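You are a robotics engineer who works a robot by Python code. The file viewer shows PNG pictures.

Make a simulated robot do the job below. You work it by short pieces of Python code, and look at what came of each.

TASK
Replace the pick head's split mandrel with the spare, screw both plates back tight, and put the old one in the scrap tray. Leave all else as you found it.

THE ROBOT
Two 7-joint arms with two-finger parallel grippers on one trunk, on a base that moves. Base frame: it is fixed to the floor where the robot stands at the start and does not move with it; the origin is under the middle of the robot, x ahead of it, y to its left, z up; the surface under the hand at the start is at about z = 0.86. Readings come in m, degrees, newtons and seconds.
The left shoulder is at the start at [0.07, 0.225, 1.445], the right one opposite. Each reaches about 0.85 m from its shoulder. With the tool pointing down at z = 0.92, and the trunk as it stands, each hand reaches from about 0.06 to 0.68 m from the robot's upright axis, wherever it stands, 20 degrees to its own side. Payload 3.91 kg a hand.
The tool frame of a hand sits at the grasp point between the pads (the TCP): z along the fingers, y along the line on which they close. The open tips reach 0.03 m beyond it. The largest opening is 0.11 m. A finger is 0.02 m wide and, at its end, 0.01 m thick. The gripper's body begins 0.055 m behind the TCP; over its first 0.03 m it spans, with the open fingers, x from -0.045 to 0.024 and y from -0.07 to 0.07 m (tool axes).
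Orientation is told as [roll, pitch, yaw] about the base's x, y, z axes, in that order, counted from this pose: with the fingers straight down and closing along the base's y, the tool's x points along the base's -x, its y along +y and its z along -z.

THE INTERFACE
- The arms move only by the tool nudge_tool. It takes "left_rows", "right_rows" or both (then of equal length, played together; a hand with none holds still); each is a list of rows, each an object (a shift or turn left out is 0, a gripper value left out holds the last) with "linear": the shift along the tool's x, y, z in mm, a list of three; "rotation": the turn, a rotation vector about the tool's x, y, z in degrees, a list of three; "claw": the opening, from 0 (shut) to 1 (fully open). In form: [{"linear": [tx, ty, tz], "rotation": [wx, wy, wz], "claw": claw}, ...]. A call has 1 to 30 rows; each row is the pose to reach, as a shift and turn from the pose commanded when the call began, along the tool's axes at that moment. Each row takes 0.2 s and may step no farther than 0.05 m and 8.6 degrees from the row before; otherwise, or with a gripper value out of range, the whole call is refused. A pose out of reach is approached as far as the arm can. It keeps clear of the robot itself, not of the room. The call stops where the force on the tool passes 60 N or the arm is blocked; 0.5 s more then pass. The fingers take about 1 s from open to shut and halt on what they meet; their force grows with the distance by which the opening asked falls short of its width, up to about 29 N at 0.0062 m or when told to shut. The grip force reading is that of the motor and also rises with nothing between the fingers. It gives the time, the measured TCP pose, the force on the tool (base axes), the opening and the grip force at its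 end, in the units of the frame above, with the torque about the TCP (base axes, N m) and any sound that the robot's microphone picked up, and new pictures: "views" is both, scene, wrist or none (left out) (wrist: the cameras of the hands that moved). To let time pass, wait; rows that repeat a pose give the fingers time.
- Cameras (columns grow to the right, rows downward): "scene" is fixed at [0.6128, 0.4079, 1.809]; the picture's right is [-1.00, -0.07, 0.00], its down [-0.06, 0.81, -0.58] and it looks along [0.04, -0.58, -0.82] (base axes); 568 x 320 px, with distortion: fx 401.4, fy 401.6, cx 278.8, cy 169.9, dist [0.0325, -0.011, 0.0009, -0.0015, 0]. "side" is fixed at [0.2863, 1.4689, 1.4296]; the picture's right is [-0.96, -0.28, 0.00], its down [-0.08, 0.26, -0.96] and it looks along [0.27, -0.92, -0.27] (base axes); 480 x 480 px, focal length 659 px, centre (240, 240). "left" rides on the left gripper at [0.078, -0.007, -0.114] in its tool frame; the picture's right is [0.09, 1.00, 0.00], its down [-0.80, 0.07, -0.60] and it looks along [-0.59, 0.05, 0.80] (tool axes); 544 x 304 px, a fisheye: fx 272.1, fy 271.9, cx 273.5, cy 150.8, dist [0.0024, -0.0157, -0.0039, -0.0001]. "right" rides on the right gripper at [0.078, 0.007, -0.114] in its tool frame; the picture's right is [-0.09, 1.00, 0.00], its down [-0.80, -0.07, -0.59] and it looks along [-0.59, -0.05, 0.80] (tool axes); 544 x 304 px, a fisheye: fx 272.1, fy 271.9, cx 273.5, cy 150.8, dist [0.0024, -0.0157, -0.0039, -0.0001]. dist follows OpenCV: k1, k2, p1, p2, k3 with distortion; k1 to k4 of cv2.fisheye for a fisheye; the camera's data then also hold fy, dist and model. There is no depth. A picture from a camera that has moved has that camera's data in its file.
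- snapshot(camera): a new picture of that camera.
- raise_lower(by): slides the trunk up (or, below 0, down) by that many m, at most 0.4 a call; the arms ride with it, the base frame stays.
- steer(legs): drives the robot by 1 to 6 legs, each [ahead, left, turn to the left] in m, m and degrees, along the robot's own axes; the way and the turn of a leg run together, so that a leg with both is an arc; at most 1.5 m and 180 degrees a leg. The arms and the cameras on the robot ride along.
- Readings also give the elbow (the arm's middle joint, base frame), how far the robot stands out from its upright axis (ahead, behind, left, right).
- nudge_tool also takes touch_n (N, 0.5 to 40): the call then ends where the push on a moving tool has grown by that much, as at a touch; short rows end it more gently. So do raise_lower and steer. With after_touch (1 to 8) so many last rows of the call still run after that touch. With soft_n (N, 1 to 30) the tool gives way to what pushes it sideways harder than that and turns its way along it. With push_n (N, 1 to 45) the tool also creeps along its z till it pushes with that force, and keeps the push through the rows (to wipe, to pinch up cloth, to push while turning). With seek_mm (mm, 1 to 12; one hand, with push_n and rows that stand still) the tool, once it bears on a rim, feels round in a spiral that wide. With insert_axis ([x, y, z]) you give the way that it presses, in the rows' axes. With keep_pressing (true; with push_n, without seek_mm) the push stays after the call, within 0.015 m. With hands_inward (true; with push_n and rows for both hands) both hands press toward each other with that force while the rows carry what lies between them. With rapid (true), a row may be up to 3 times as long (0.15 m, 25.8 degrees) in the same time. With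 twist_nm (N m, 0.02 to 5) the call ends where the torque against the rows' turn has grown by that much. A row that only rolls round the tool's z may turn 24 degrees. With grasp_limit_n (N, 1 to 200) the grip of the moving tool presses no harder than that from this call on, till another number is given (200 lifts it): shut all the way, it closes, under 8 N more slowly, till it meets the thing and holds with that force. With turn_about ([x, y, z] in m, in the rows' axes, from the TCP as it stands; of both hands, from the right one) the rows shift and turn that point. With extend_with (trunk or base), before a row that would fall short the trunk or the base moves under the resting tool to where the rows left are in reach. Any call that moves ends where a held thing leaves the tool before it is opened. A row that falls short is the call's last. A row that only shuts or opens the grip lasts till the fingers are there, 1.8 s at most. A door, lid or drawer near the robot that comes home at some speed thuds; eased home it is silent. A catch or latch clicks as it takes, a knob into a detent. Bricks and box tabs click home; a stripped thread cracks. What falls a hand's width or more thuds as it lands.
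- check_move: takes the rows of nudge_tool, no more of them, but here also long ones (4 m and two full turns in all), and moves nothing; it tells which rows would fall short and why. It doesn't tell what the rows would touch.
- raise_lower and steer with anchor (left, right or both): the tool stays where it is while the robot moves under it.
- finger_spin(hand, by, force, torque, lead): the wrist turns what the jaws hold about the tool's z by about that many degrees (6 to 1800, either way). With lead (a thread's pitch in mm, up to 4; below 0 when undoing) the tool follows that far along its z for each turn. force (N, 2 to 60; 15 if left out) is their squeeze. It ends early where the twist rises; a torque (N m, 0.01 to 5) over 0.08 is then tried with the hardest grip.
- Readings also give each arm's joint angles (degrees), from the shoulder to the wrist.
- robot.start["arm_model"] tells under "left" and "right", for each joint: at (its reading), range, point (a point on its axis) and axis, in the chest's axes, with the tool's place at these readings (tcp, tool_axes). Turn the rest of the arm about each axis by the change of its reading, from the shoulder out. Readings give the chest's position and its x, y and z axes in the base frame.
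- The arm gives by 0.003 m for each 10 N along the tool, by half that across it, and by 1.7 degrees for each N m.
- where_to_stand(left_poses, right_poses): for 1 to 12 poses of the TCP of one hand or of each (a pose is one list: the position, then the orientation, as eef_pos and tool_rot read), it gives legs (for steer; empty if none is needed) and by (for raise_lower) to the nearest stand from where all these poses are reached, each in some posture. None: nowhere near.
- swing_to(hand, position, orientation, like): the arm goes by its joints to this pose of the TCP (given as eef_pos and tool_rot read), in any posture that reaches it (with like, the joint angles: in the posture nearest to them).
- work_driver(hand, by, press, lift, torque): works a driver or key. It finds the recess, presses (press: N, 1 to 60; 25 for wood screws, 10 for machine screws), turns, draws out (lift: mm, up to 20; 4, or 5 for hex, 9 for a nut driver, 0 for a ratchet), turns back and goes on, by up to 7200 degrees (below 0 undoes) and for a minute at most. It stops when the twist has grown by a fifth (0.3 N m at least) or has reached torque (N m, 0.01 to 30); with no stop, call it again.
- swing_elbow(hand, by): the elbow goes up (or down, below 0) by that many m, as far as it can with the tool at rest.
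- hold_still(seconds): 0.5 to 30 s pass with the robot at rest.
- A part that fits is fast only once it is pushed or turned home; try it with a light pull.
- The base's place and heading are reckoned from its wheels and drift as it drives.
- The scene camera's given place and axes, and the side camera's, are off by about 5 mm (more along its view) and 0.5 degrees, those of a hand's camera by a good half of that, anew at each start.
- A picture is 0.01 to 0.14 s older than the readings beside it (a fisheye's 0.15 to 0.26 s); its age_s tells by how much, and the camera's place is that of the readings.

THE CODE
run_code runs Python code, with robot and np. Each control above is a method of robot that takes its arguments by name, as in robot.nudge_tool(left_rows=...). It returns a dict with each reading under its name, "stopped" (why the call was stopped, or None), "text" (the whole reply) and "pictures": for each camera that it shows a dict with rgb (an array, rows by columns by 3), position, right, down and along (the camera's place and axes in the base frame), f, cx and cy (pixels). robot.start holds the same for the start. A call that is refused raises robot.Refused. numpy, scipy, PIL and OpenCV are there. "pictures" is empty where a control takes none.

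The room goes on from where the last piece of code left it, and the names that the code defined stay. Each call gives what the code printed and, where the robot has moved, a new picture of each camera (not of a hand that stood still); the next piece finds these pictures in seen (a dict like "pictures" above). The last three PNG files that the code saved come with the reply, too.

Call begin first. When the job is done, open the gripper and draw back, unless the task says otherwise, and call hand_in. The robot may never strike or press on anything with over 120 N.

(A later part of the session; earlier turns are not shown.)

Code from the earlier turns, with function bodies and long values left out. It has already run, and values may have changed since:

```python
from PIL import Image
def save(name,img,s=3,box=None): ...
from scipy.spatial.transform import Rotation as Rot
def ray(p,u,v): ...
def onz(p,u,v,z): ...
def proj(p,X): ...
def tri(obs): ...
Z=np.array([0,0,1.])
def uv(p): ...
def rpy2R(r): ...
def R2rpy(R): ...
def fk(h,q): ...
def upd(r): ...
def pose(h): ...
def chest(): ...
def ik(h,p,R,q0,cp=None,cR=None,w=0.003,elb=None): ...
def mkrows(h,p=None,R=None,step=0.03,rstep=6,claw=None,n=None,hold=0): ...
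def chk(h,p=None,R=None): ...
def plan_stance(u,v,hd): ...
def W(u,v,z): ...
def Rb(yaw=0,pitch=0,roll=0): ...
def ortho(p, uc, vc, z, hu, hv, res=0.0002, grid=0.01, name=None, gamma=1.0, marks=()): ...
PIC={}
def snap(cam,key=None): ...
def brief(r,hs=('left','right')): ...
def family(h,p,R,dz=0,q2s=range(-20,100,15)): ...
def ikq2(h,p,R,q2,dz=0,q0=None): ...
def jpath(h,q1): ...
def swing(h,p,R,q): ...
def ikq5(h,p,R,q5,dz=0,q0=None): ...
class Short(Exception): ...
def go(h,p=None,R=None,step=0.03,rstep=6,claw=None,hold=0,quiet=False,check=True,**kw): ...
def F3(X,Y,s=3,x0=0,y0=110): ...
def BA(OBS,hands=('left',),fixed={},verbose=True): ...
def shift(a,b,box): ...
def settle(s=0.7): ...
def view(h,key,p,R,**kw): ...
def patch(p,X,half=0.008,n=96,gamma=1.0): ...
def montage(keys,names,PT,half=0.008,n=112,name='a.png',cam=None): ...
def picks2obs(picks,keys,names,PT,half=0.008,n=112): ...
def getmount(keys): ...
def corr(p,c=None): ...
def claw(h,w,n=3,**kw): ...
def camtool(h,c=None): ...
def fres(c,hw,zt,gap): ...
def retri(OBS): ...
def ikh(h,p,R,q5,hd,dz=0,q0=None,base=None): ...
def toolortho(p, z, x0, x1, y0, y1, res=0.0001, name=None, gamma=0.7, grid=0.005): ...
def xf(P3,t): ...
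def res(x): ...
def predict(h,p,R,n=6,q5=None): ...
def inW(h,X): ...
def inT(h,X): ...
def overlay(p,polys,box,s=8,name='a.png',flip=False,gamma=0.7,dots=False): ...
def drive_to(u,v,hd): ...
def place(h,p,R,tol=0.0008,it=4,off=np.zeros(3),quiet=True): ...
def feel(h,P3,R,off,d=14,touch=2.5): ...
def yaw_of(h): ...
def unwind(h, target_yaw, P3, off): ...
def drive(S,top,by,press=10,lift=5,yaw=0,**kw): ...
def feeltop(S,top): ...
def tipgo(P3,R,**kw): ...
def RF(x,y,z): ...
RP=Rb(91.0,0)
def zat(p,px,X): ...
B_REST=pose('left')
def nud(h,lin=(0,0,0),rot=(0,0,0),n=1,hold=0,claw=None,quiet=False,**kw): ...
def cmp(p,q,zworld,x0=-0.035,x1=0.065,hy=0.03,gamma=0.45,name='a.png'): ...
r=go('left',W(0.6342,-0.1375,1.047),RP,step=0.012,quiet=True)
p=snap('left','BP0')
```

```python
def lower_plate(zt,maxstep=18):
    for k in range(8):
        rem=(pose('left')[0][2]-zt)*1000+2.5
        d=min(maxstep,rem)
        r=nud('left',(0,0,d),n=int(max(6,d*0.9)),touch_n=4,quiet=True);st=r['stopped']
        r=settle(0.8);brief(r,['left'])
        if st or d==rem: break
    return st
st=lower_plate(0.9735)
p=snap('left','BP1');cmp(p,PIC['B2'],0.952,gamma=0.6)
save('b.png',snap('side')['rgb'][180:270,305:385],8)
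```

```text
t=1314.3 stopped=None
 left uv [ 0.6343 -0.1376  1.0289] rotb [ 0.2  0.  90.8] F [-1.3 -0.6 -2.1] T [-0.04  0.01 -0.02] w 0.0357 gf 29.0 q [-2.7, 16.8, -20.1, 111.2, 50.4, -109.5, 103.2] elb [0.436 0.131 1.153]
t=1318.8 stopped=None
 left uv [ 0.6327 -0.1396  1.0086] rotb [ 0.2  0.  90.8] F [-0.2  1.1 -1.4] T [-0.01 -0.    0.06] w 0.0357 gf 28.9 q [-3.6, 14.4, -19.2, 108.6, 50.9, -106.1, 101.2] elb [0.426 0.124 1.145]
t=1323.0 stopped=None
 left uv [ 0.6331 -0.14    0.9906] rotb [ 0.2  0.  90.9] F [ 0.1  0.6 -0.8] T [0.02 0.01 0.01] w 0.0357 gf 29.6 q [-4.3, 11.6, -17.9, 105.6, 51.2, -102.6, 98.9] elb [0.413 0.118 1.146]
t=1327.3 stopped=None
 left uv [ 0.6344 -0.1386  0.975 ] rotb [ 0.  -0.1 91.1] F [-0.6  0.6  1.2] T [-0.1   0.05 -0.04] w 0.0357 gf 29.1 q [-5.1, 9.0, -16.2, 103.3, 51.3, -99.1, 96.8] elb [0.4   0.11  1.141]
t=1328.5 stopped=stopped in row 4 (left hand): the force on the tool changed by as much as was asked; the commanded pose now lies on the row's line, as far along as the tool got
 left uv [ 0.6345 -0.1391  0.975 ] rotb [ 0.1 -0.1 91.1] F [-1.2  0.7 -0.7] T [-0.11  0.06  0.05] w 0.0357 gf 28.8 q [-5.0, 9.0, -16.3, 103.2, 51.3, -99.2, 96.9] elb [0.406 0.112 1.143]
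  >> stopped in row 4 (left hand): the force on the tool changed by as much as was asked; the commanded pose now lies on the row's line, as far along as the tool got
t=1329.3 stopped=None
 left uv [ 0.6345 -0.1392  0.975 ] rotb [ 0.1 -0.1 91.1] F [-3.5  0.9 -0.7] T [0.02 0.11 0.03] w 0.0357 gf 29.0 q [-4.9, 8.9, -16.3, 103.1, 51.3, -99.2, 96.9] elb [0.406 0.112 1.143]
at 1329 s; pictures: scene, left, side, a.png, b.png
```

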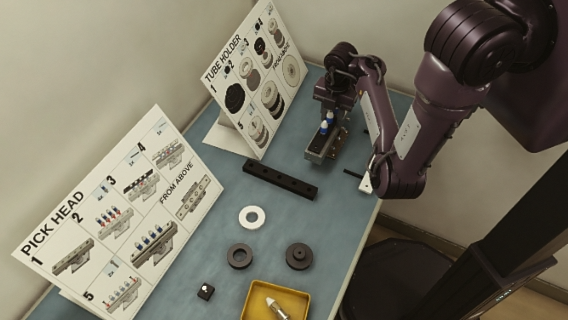

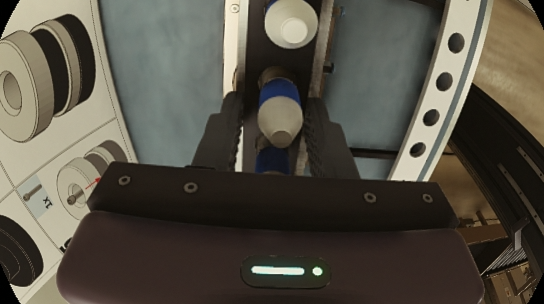

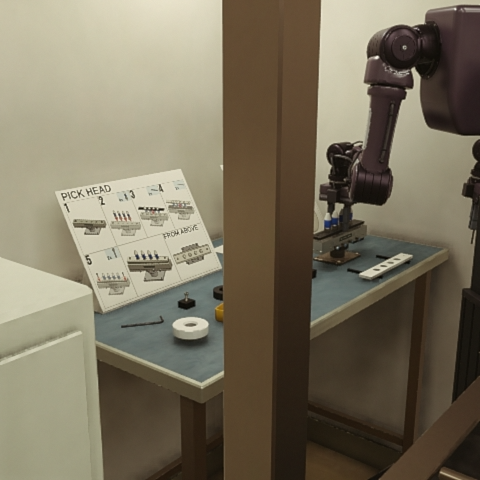

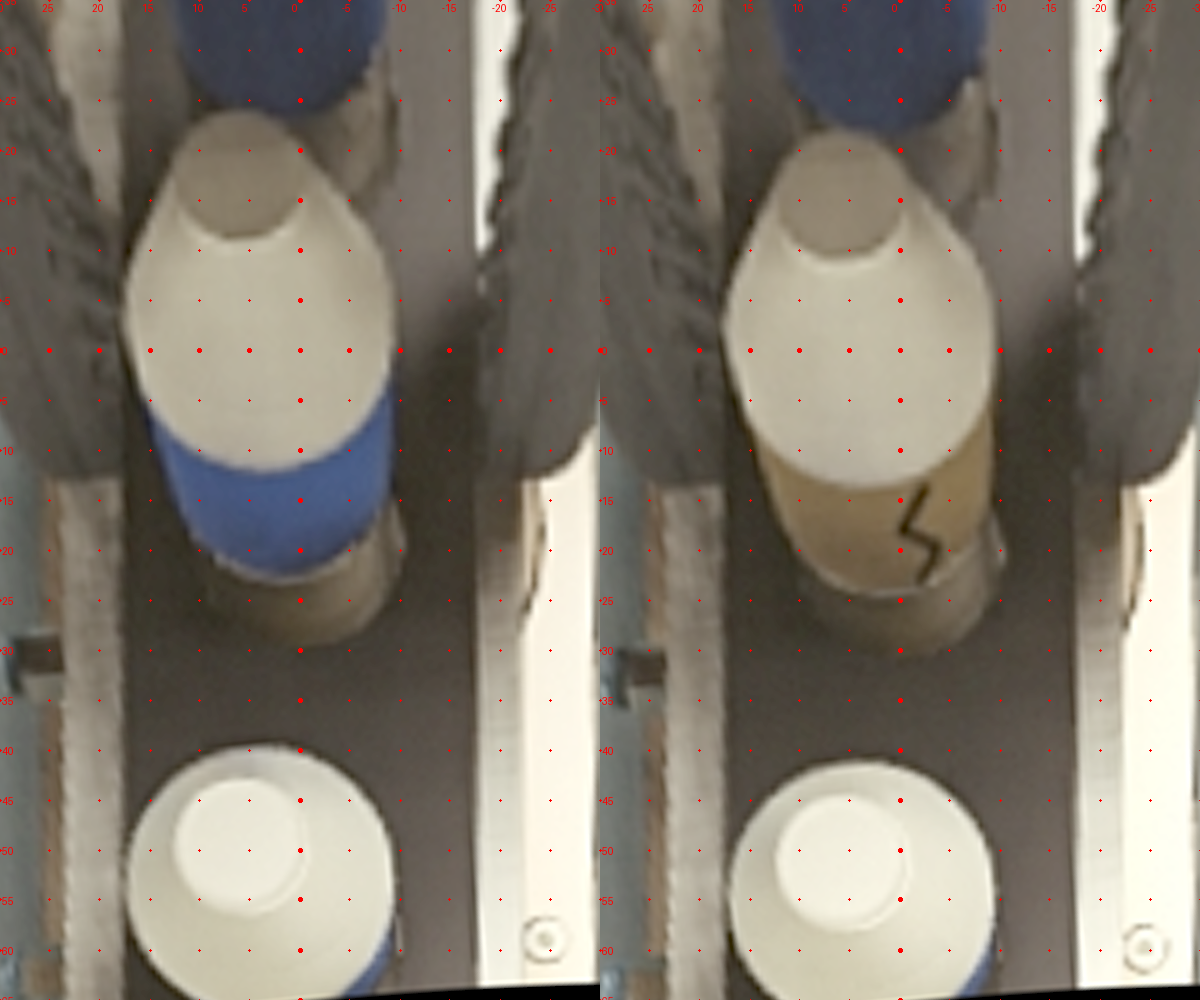

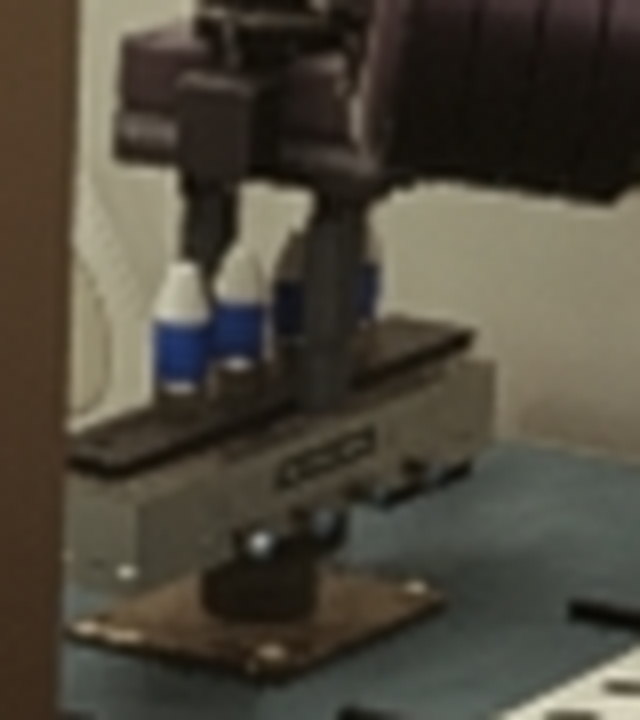

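```python
import inspect
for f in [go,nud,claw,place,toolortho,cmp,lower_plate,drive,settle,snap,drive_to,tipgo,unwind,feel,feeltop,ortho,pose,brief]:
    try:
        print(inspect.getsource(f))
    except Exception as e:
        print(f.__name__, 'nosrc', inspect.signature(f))
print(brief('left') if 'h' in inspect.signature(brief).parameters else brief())
print(list(PIC.keys()))
```

```text
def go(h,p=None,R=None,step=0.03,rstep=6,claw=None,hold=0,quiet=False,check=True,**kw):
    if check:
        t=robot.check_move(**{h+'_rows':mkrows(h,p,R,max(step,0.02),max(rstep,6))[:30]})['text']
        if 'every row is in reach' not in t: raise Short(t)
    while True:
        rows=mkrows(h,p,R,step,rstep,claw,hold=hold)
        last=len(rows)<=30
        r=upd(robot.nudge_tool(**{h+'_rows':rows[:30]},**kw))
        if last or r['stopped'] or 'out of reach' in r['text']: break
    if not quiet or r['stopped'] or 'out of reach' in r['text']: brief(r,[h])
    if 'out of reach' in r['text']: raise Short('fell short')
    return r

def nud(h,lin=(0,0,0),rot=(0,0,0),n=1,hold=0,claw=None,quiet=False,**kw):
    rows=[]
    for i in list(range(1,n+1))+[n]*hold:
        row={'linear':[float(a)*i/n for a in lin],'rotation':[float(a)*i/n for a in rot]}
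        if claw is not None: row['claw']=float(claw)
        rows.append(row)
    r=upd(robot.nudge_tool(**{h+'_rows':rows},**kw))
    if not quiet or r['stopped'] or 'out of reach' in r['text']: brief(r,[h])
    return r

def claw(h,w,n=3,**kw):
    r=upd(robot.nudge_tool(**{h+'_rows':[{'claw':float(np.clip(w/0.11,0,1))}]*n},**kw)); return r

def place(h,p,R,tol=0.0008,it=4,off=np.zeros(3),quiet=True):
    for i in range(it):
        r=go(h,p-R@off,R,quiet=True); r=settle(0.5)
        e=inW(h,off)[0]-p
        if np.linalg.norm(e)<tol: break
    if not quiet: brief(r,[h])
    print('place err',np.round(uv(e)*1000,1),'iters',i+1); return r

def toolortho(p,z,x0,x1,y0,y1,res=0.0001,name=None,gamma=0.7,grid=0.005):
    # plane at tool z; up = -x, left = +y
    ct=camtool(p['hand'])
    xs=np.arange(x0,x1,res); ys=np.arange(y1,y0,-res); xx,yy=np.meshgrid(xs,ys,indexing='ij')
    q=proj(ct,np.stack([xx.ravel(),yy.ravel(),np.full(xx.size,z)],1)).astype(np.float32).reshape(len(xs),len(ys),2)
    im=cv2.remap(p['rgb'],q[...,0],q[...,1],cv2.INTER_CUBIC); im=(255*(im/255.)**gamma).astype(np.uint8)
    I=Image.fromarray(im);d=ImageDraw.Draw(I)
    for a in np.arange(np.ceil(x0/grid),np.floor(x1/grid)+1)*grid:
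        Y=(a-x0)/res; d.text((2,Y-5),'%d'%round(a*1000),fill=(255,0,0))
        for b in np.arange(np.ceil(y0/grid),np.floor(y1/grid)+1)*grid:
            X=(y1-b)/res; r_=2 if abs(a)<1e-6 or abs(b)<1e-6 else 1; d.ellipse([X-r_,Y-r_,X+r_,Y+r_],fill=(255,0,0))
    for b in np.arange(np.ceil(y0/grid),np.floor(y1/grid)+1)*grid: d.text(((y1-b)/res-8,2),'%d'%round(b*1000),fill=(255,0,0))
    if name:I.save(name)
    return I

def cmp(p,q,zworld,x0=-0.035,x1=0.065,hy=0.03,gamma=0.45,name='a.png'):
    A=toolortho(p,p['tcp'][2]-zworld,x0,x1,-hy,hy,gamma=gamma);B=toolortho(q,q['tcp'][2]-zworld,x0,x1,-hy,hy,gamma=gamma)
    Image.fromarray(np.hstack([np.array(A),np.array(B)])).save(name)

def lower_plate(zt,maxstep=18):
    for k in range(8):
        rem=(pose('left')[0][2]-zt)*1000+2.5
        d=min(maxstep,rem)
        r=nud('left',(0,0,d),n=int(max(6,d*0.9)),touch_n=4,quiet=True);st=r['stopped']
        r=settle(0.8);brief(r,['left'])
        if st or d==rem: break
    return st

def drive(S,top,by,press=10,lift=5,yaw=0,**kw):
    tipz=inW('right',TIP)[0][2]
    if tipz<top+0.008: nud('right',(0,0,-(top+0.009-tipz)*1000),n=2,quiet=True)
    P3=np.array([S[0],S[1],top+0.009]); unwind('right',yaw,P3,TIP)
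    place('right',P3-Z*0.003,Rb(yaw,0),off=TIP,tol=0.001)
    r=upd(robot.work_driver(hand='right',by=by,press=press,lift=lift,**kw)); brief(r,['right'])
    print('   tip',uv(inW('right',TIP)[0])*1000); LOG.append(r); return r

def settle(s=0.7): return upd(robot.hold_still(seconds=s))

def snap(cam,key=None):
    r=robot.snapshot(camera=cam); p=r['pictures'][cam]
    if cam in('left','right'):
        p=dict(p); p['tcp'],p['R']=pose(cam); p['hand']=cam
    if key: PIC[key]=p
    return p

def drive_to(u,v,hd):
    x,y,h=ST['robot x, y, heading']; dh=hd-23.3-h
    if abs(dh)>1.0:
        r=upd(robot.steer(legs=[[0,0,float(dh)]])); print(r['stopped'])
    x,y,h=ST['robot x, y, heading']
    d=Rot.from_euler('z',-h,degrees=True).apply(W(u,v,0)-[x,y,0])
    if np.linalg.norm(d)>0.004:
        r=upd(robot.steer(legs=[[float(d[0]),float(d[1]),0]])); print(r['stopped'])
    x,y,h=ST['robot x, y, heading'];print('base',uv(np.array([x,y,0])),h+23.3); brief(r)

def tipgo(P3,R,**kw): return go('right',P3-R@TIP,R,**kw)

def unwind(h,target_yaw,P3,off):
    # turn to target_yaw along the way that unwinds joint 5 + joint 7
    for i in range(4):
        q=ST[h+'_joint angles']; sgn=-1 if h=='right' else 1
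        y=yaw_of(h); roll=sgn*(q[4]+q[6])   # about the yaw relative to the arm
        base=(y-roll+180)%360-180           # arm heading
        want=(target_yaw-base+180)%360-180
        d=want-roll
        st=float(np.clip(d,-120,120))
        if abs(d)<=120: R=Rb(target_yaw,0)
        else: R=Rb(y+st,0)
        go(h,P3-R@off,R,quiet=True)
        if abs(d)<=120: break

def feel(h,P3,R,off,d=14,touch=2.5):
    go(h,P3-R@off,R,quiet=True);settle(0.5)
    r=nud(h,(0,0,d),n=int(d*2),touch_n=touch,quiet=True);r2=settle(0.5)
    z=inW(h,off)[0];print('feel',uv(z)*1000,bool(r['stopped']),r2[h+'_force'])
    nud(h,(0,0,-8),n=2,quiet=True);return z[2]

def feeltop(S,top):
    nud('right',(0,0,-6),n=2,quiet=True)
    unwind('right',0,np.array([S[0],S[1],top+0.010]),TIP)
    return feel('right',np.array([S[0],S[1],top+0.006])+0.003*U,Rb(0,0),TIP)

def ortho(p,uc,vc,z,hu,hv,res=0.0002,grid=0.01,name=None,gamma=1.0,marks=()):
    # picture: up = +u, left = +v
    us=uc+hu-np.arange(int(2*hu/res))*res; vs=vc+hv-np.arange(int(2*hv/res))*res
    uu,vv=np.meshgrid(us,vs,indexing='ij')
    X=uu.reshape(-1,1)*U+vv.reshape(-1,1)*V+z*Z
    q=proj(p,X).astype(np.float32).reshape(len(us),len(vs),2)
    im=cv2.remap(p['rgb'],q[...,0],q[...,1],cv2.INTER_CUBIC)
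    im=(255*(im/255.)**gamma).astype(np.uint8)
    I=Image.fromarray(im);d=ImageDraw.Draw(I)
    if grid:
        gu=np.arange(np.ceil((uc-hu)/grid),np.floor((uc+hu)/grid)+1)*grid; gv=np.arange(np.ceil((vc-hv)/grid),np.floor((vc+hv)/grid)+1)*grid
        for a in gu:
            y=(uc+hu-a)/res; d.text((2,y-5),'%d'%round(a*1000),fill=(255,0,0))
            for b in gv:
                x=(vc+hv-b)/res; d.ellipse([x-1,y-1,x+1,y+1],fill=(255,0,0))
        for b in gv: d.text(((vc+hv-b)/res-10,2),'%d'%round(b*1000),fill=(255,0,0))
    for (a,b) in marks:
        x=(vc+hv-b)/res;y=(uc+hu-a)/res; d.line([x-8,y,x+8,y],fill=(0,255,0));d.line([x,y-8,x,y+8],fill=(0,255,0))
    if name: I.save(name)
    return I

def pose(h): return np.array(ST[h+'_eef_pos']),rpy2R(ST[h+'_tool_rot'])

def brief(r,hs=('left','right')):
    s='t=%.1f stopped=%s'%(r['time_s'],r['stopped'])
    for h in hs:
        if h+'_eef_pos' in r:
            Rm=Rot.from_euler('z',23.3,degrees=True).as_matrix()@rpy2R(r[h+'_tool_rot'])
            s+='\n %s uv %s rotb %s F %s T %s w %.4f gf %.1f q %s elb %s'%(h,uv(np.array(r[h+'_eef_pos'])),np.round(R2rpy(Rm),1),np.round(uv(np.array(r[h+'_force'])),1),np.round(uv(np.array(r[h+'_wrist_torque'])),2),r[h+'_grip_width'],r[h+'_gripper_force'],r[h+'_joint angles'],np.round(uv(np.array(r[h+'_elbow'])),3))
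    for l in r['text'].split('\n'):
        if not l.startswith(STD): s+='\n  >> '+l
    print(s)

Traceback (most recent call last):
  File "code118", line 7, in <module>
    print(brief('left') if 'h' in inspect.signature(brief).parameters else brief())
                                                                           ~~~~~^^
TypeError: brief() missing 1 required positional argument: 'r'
at 1329 s; pictures: none, as the robot has not moved
```

```python
r=settle(0.6);brief(r,['left'])
p=snap('left','Bseat')
cmp(PIC['B2'],p,0.952)
print(list(PIC.keys()))
for k in ['B2','W0','W4','WR1','WR2']:
    print(k,uv(PIC[k]['tcp']),np.round(R2rpy(Rot.from_euler('z',23.3,degrees=True).as_matrix()@PIC[k]['R']),1))
Image.fromarray(p['rgb']).resize((1088,608),Image.LANCZOS).save('b.png')
```

```text
t=1330.0 stopped=None
 left uv [ 0.6345 -0.1392  0.975 ] rotb [ 0.1 -0.1 91.1] F [-2.   0.7 -0.1] T [-0.    0.09  0.09] w 0.0357 gf 29.0 q [-4.9, 8.9, -16.3, 103.1, 51.3, -99.2, 96.9] elb [0.406 0.112 1.143]
['L1', 'L2', 'L3', 'L4', 'L5', 'L6', 'L7', 'L8', 'L9', 'L10', 'L11', 'C0', 'C1', 'C2', 'C3', 'C4', 'C5', 'C6', 'C7', 'C8', 'K0', 'K1', 'K2', 'K3', 'K4', 'R1', 'R2', 'R3', 'R4', 'H1', 'H1l', 'H2', 'H3', 'H3r', 'D1', 'D2', 'D3', 'D4', 'D5', 'D6', 'V1', 'V2', 'D7', 'E1', 'E2', 'E3', 'SB0', 'SB1', 'SB2', 'SB3', 'HK1', 'HK2', 'HK3', 'HK4', 'HK5', 'SA0', 'SA1', 'SA2', 'SA3', 'SA4', 'HK6', 'HK7', 'HK8', 'HK9', 'P0', 'P1', 'W0', 'W1', 'W2', 'W3', 'W4', 'WR0', 'WR1', 'WR2', 'B0', 'B1', 'B2', 'B3', 'B4', 'B5', 'B6', 'B7', 'BR0', 'BR1', 'BR2', 'M0', 'M1', 'M2', 'M3', 'M4', 'M5', 'T0', 'T1', 'T2', 'T3', 'S0', 'S1', 'S2', 'S3', 'S4', 'S5', 'S6', 'S7', 'BR3', 'BP0', 'BP1', 'Bseat']
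B2 [ 0.6346 -0.1363  0.9735] [ 0.   0.2 91.1]
W0 [ 0.6321 -0.1391  0.9833] [-0.1 -0.1 91.1]
W4 [ 0.633  -0.1368  1.0473] [-0.1 -0.1 91.1]
WR1 [ 0.4729 -0.1377  0.8994] [ 0.1 -0.2 91.1]
WR2 [ 0.4734 -0.1362  0.8992] [ 0.1 -0.3 91.1]
at 1330 s; pictures: scene, side, a.png, b.png
```

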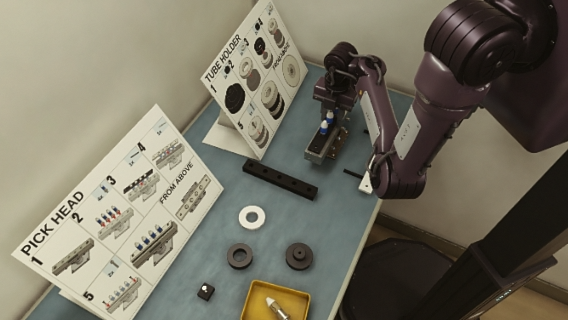

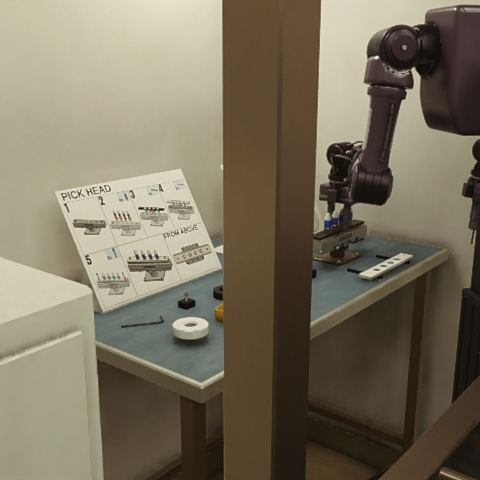

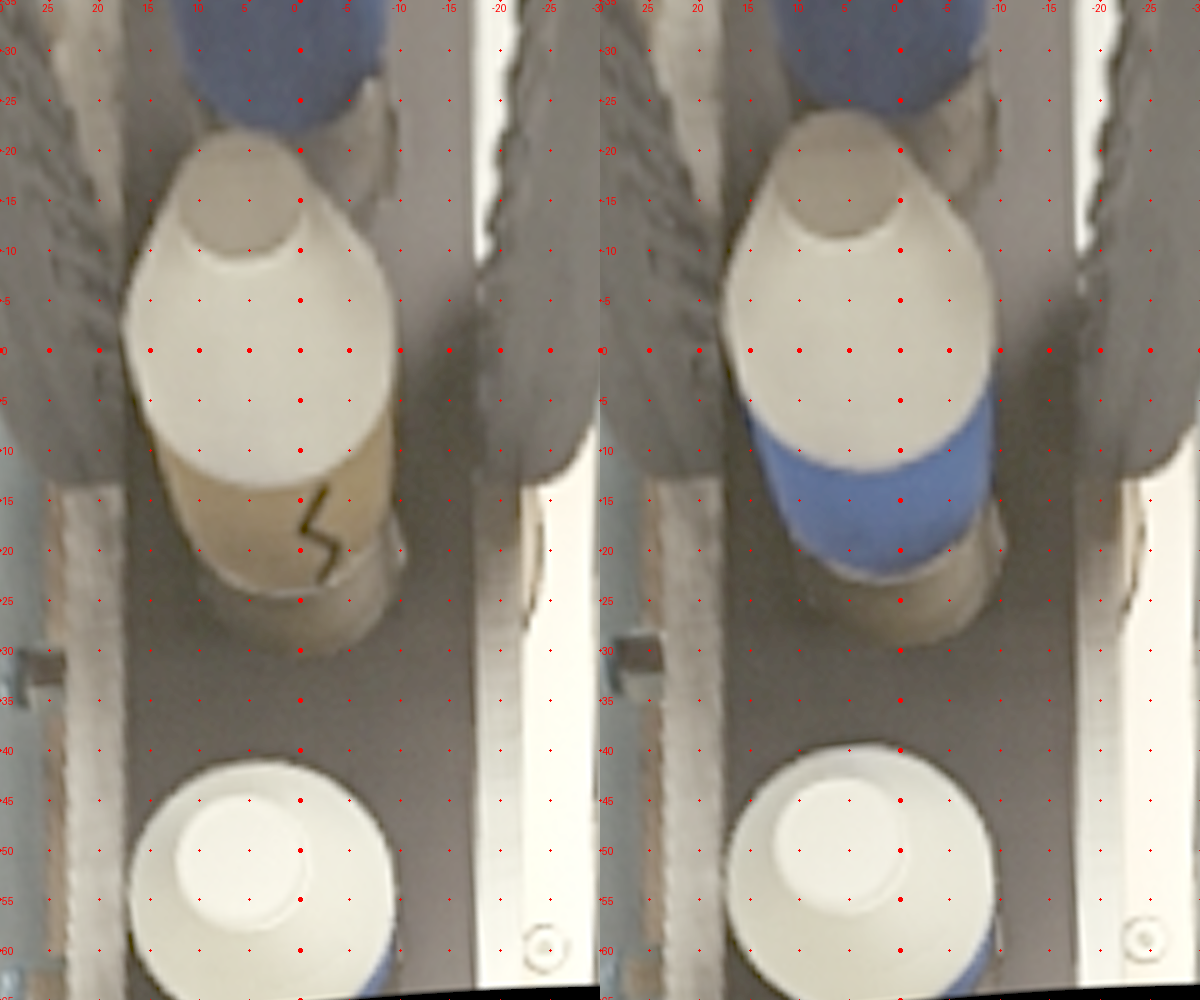

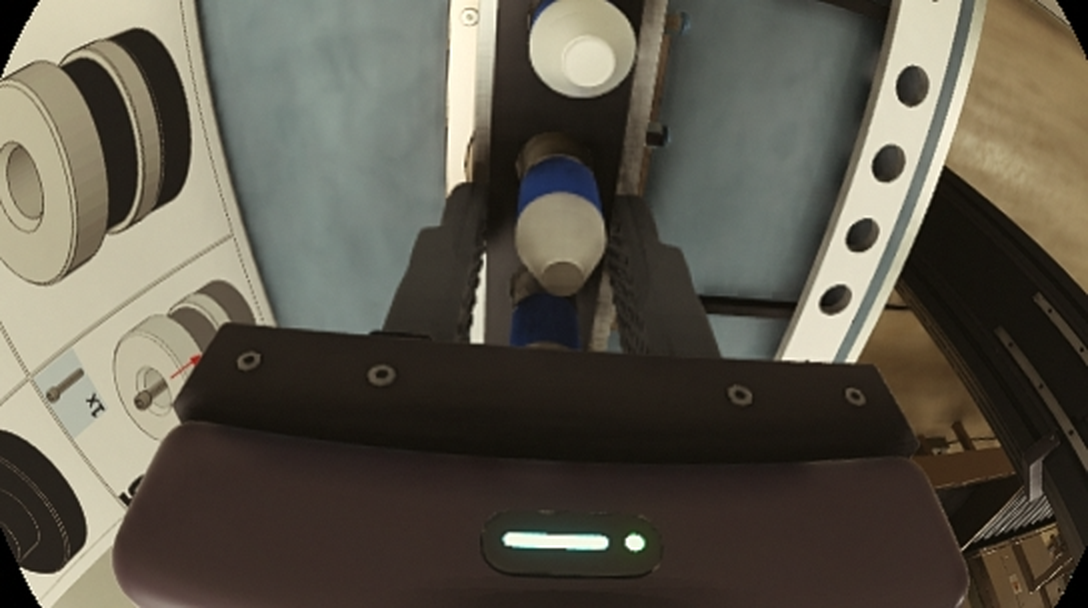

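```python
r=nud('left',(-0.9,0,0),n=3,quiet=True);r=settle(0.8);brief(r,['left'])
p=snap('left','Bseat2')
cmp(PIC['B2'],p,0.952)
r=claw('left',0.045,n=5);r=settle(0.8);brief(r,['left'])
p=snap('left','Brel')
cmp(PIC['B1'],p,0.952,name='b.png')
print(uv(PIC['B1']['tcp']),uv(PIC['B0']['tcp']))
```

```text
t=1331.4 stopped=None
 left uv [ 0.6345 -0.1392  0.975 ] rotb [ 0.1  0.  91.1] F [-2.8 -0.   0.8] T [-0.2   0.09 -0.06] w 0.0357 gf 28.8 q [-5.0, 8.8, -16.1, 103.1, 51.3, -99.1, 96.7] elb [0.404 0.109 1.143]
t=1333.8 stopped=None
 left uv [ 0.636  -0.1377  0.9724] rotb [ 0.2  0.1 91. ] F [0.1 0.1 0.3] T [ 0.03  0.01 -0.01] w 0.0447 gf 0.1 q [-5.0, 8.7, -15.9, 103.0, 51.3, -99.0, 96.5] elb [0.404 0.109 1.143]
[ 0.6329 -0.1369  0.9738] [ 0.6314 -0.1377  0.9985]
at 1334 s; pictures: scene, left, side, a.png, b.png
```

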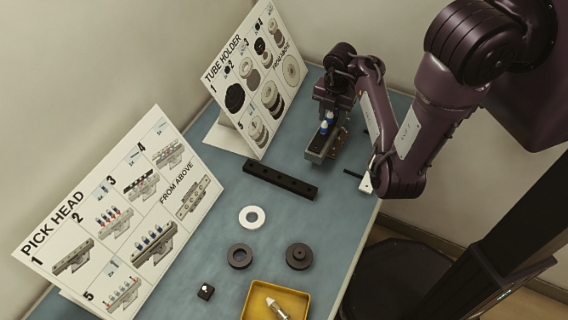

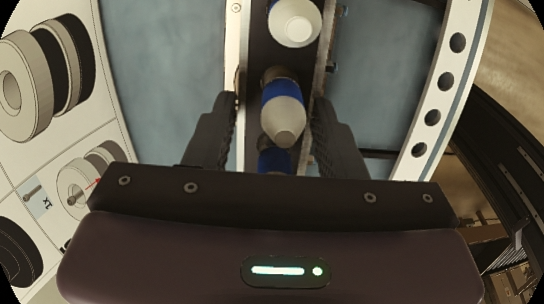

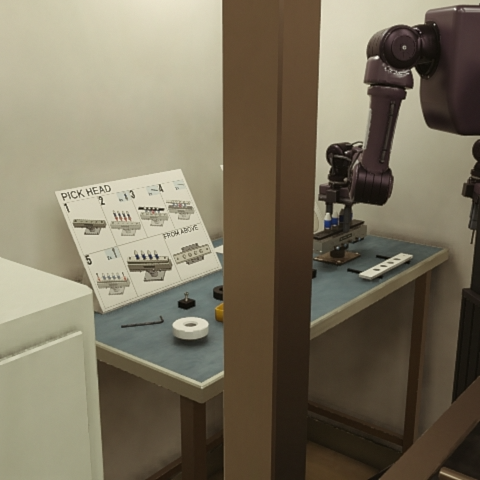

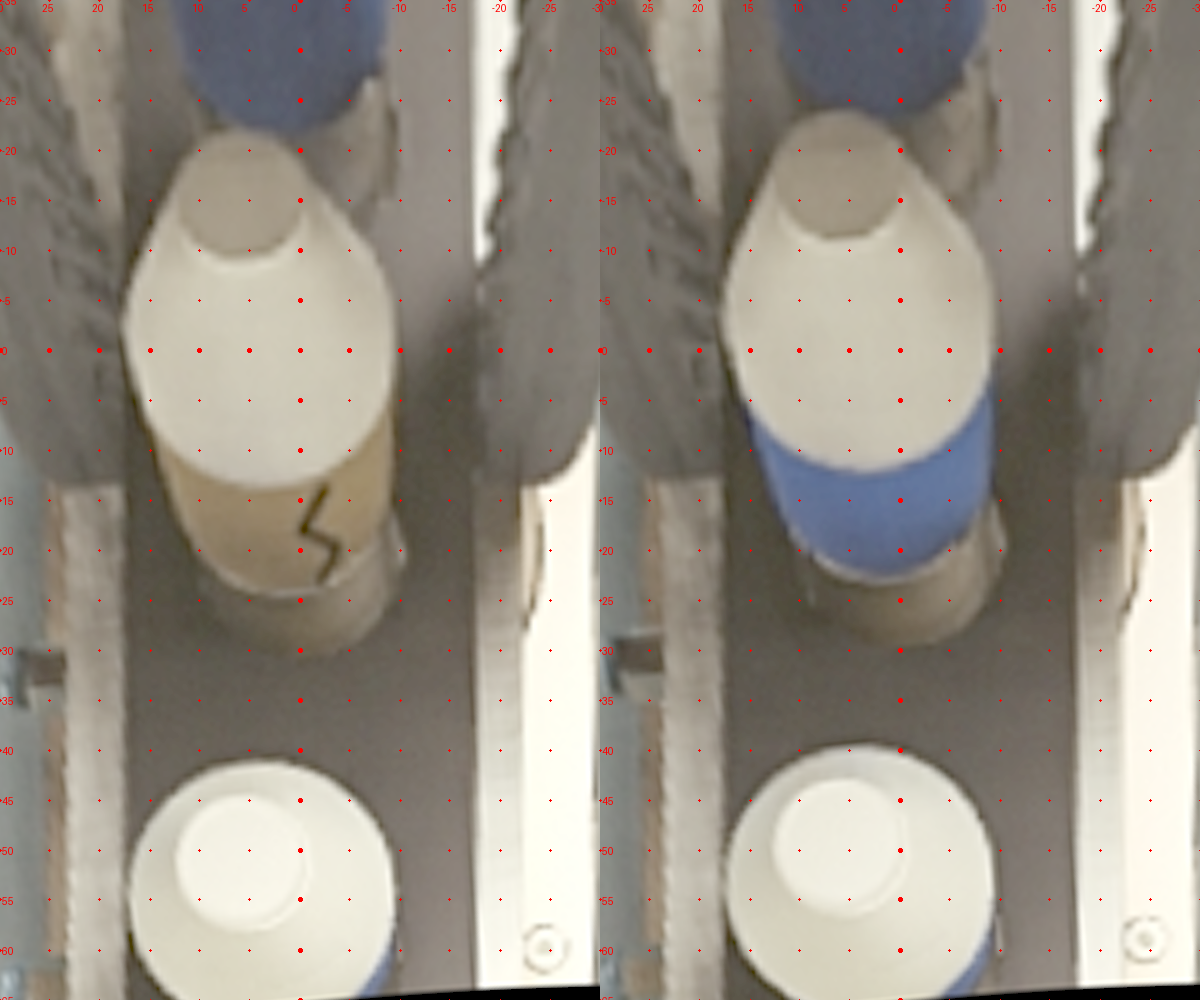

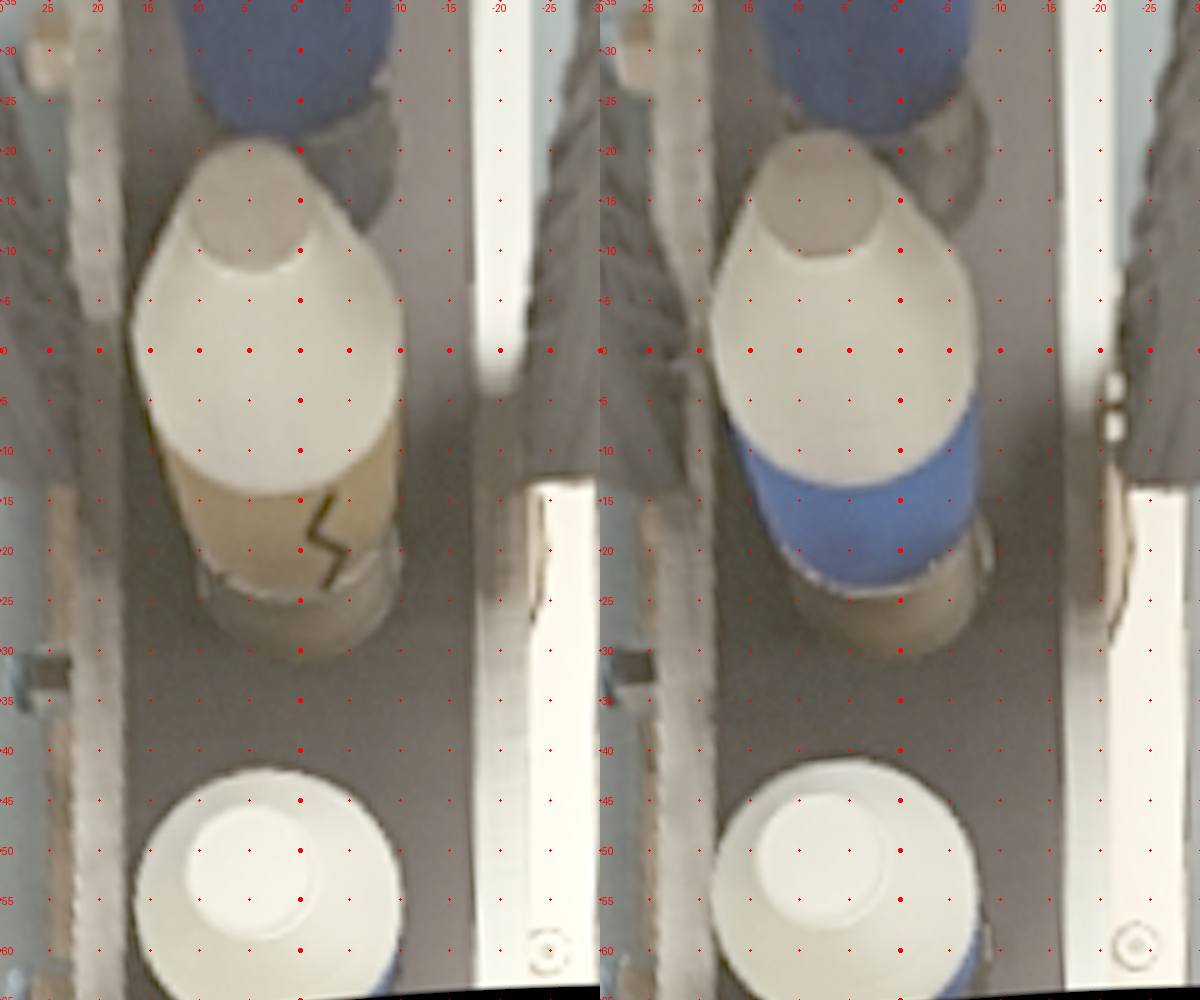

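```python
r=nud('left',(0,0.8,-15),n=4,quiet=True,touch_n=6)
r=go('left',W(0.6345,-0.138,1.046),RP,step=0.012);r=settle(0.7)
p=snap('left','Btop')
Image.fromarray(p['rgb']).resize((1088,608),Image.LANCZOS).save('b.png')
ortho(corr(p),0.634,-0.19,0.952,0.035,0.085,res=0.00015,name='a.png',gamma=0.5)
for k in ['B3','B4','B5','B6','B7','BP0','BP1','W1','W2','W3','P0','P1','SB3','SA4']: print(k,uv(PIC[k]['tcp']))
```

```text
t=1336.5 stopped=None
 left uv [ 0.6354 -0.1369  1.0434] rotb [-0.4 -0.1 91.1] F [0.5 0.6 0.3] T [0. 0. 0.] w 0.0447 gf 0.0 q [-1.6, 19.1, -21.3, 113.5, 49.9, -112.0, 105.9] elb [0.448 0.137 1.155]
B3 [ 0.6352 -0.1387  0.9824]
B4 [ 0.6354 -0.1388  0.9976]
B5 [ 0.6342 -0.1379  1.0156]
B6 [ 0.6348 -0.1381  1.0331]
B7 [ 0.6345 -0.1371  1.0469]
BP0 [ 0.6349 -0.1386  1.0448]
BP1 [ 0.6345 -0.1392  0.975 ]
W1 [ 0.6341 -0.1372  0.9917]
W2 [ 0.6343 -0.1378  1.0099]
W3 [ 0.6333 -0.1377  1.0268]
P0 [ 0.6337 -0.1379  1.0056]
P1 [ 0.6329 -0.1375  0.9698]
SB3 [ 0.6359 -0.244   1.0324]
SA4 [ 0.6311 -0.0274  1.0339]
at 1337 s; pictures: scene, left, side, b.png, a.png
```

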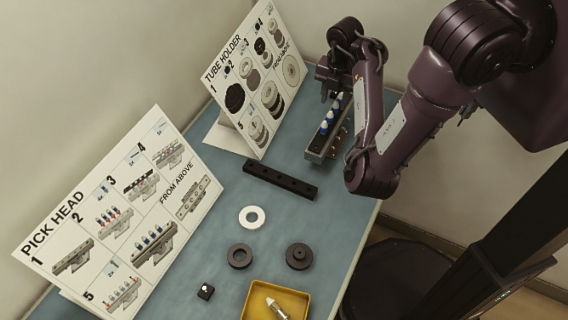

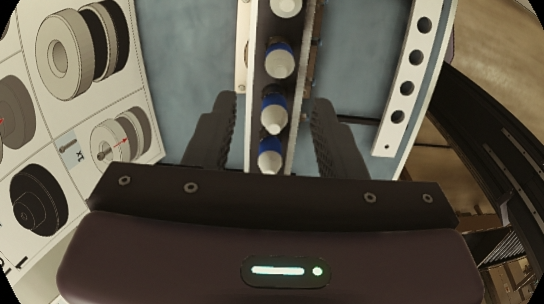

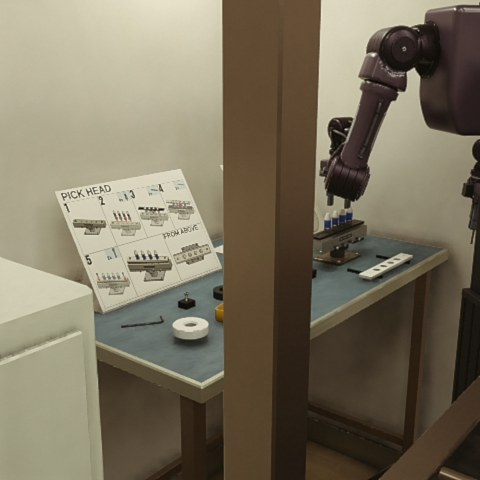

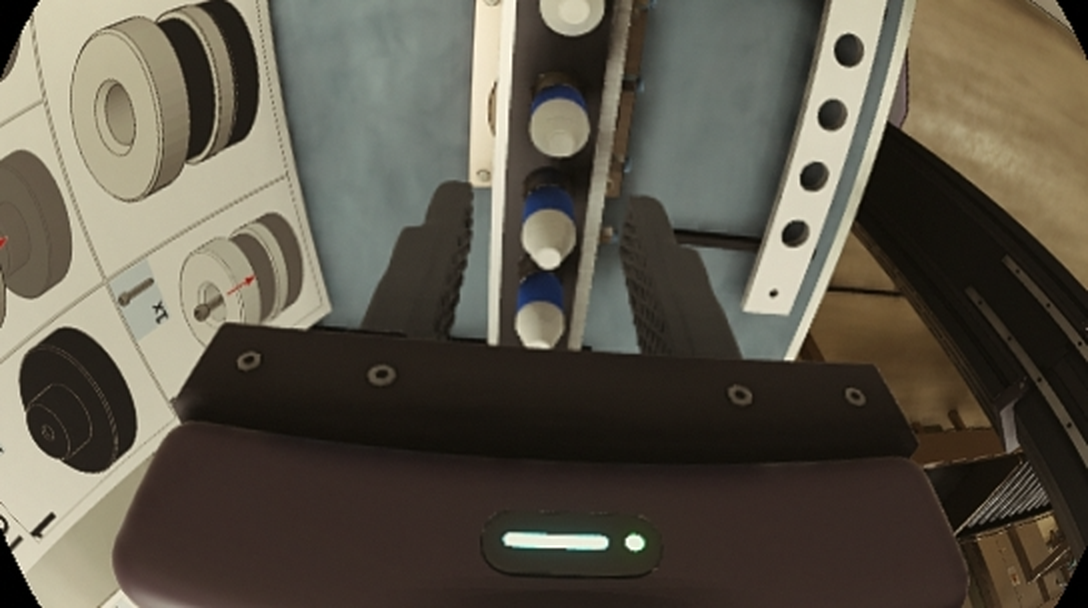

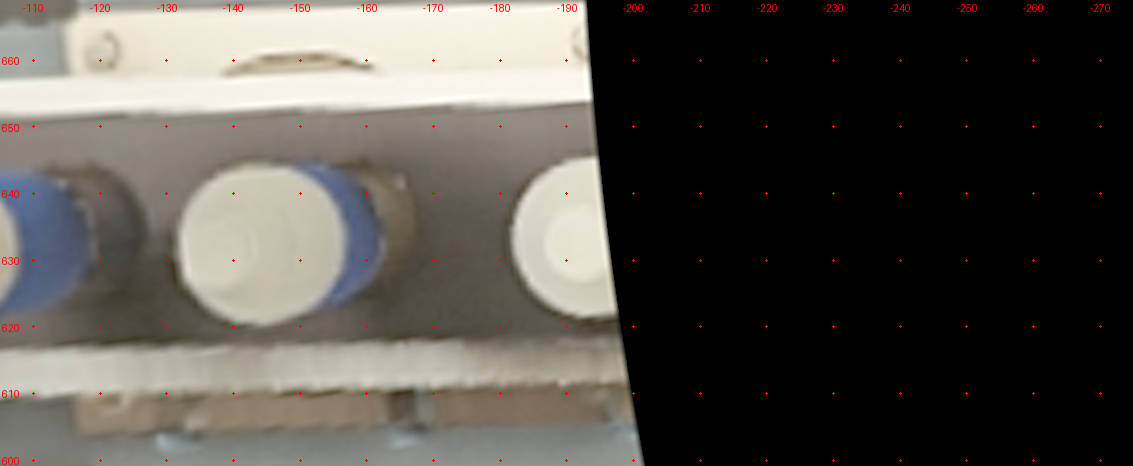

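```python
ims=[]
for key,v,vc in [('BhB',-0.200,-0.2445),('BhA',0.012,-0.030)]:
    r=go('left',W(0.6345,v,1.046),RP,step=0.02);r=settle(0.7)
    p=snap('left',key)
    ims.append(np.array(ortho(corr(p),0.634,vc,0.952,0.025,0.025,res=0.0001,gamma=0.45,grid=0.005)))
Image.fromarray(np.hstack(ims)).save('a.png')
```

```text
t=1338.5 stopped=None
 left uv [ 0.6338 -0.2009  1.0492] rotb [ 0.1  0.  91. ] F [-1.1  0.4  0.1] T [-0.01 -0.04  0.01] w 0.0447 gf 0.1 q [7.9, 14.7, -27.7, 105.5, 47.5, -112.8, 112.1] elb [0.471 0.086 1.155]
t=1342.0 stopped=None
 left uv [0.6339 0.0124 1.0448] rotb [ 0.1  0.1 91. ] F [ 0.3 -0.3  0.1] T [0.01 0.   0.  ] w 0.0447 gf 0.1 q [-23.5, 16.9, 3.3, 125.5, 55.7, -110.5, 80.5] elb [0.365 0.202 1.172]
at 1343 s; pictures: scene, left, side, a.png
```

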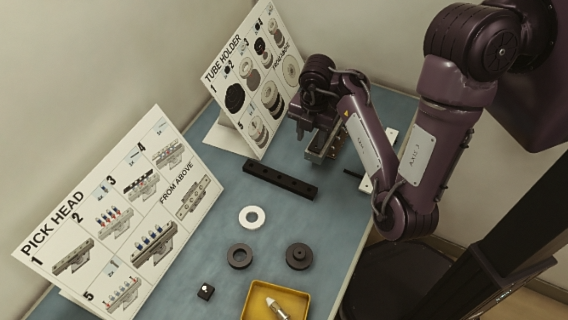

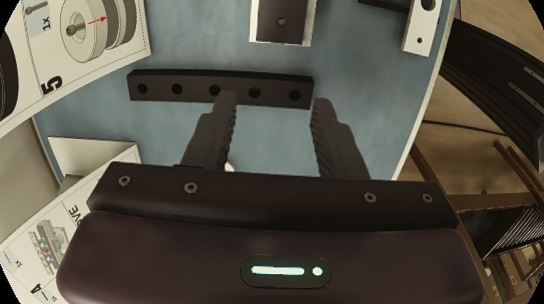

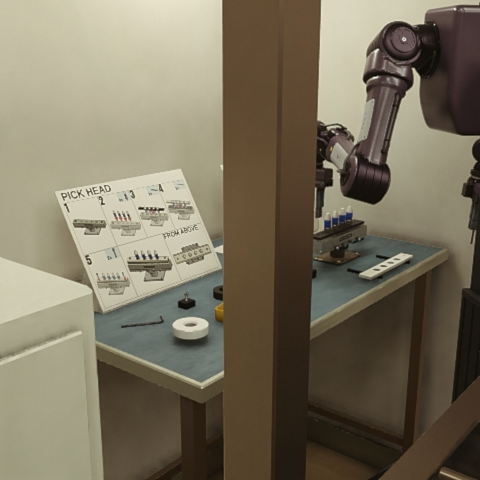

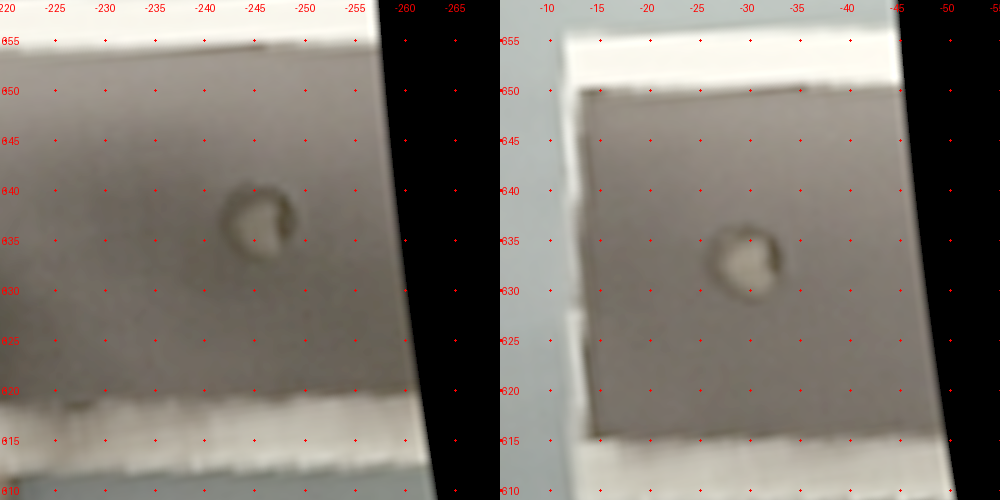

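```python
go('left',W(0.575,-0.05,1.046),RP,step=0.025,quiet=True)
go('left',W(0.50,-0.138,0.98),RP,step=0.025,quiet=True)
r=go('left',W(0.4729,-0.1377,0.935),RP,step=0.02)
r=claw('left',0.047,n=3)
place('left',W(0.4729,-0.1372,0.915),RP)
p=snap('left','WR3')
cmp(PIC['WR2'],p,0.8765,gamma=1.0)
print(uv(p['tcp']))
```

```text
t=1346.8 stopped=None
 left uv [ 0.4731 -0.1366  0.9344] rotb [ 0.1  0.  90.5] F [-0.6 -0.2  0.6] T [ 0.   -0.01  0.02] w 0.0447 gf 0.0 q [-21.5, 12.5, -35.9, 112.3, 51.3, -86.2, 116.6] elb [0.344 0.175 1.159]
place err [ 1.8 -0.3 -2.8] iters 4
[ 0.4747 -0.1375  0.9122]
at 1353 s; pictures: scene, left, side, a.png
```

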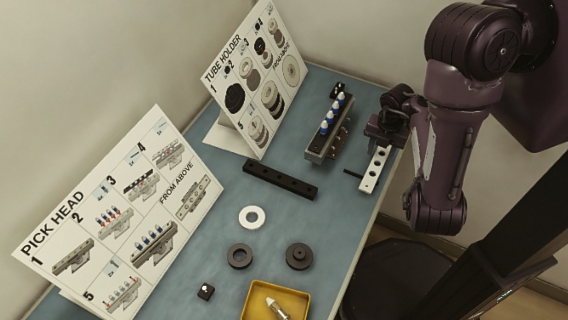

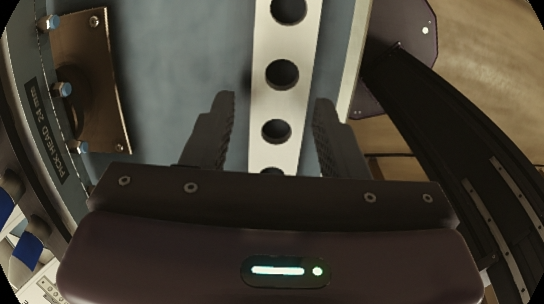

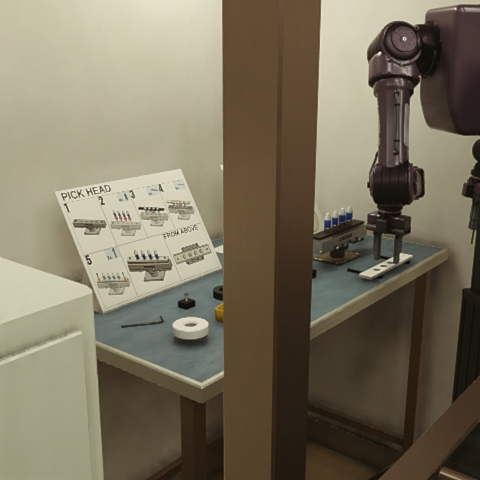

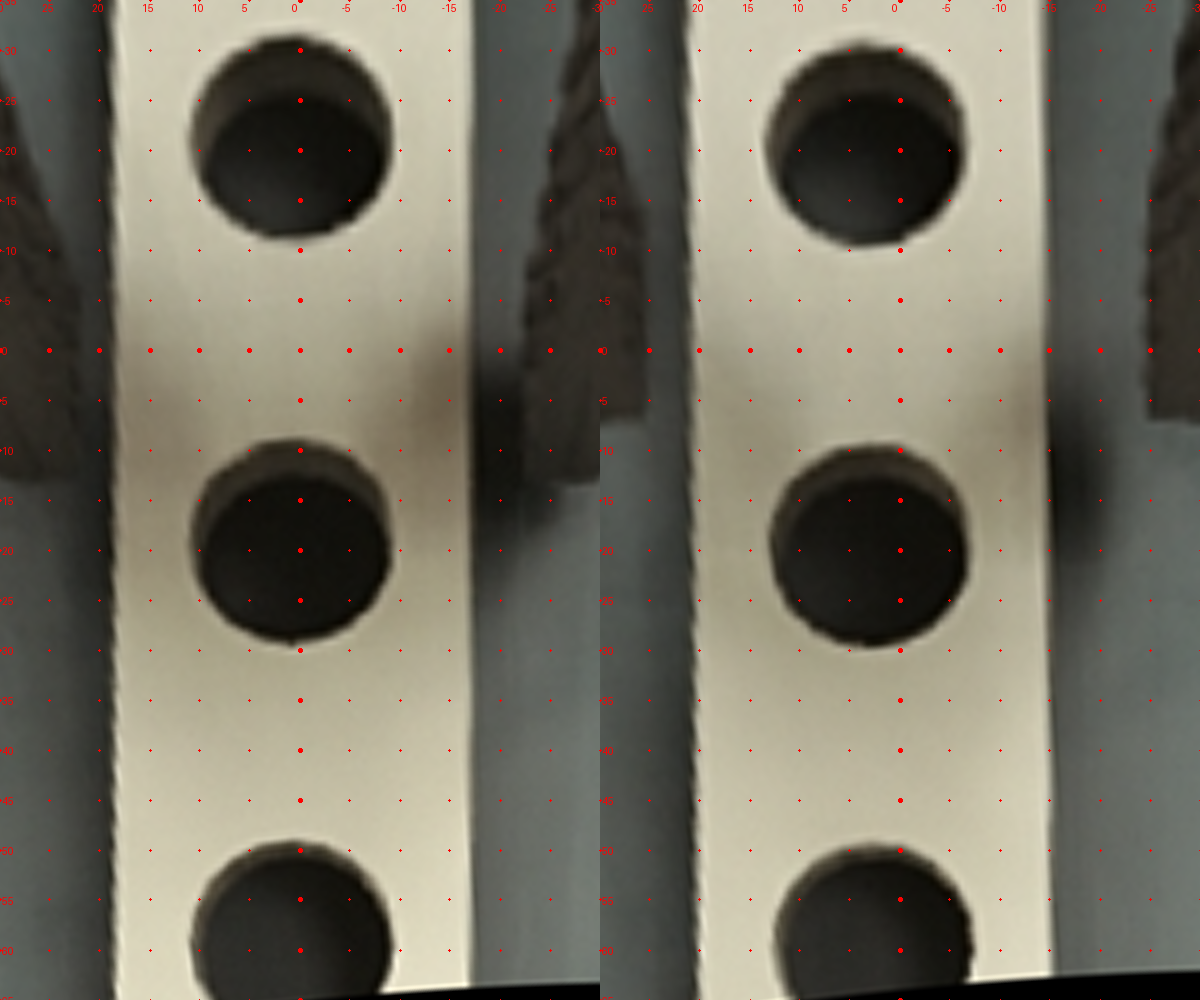

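```python
r=nud('left',(0,2.8,0),n=2,quiet=True)
dz=(pose('left')[0][2]-0.8994)*1000
r=nud('left',(0,0,dz),n=10,touch_n=4,quiet=True);r=settle(0.8);brief(r,['left'])
p=snap('left','WR4')
cmp(PIC['WR2'],p,0.8765,gamma=1.0)
```

```text
t=1356.5 stopped=None
 left uv [ 0.4711 -0.136   0.8979] rotb [ 0.2  0.  90.6] F [ 0.4 -0.5 -0.2] T [-0.04  0.    0.01] w 0.0469 gf 0.1 q [-25.0, 3.9, -28.7, 105.9, 46.4, -78.4, 112.1] elb [0.304 0.151 1.164]
at 1357 s; pictures: scene, left, side, a.png
```

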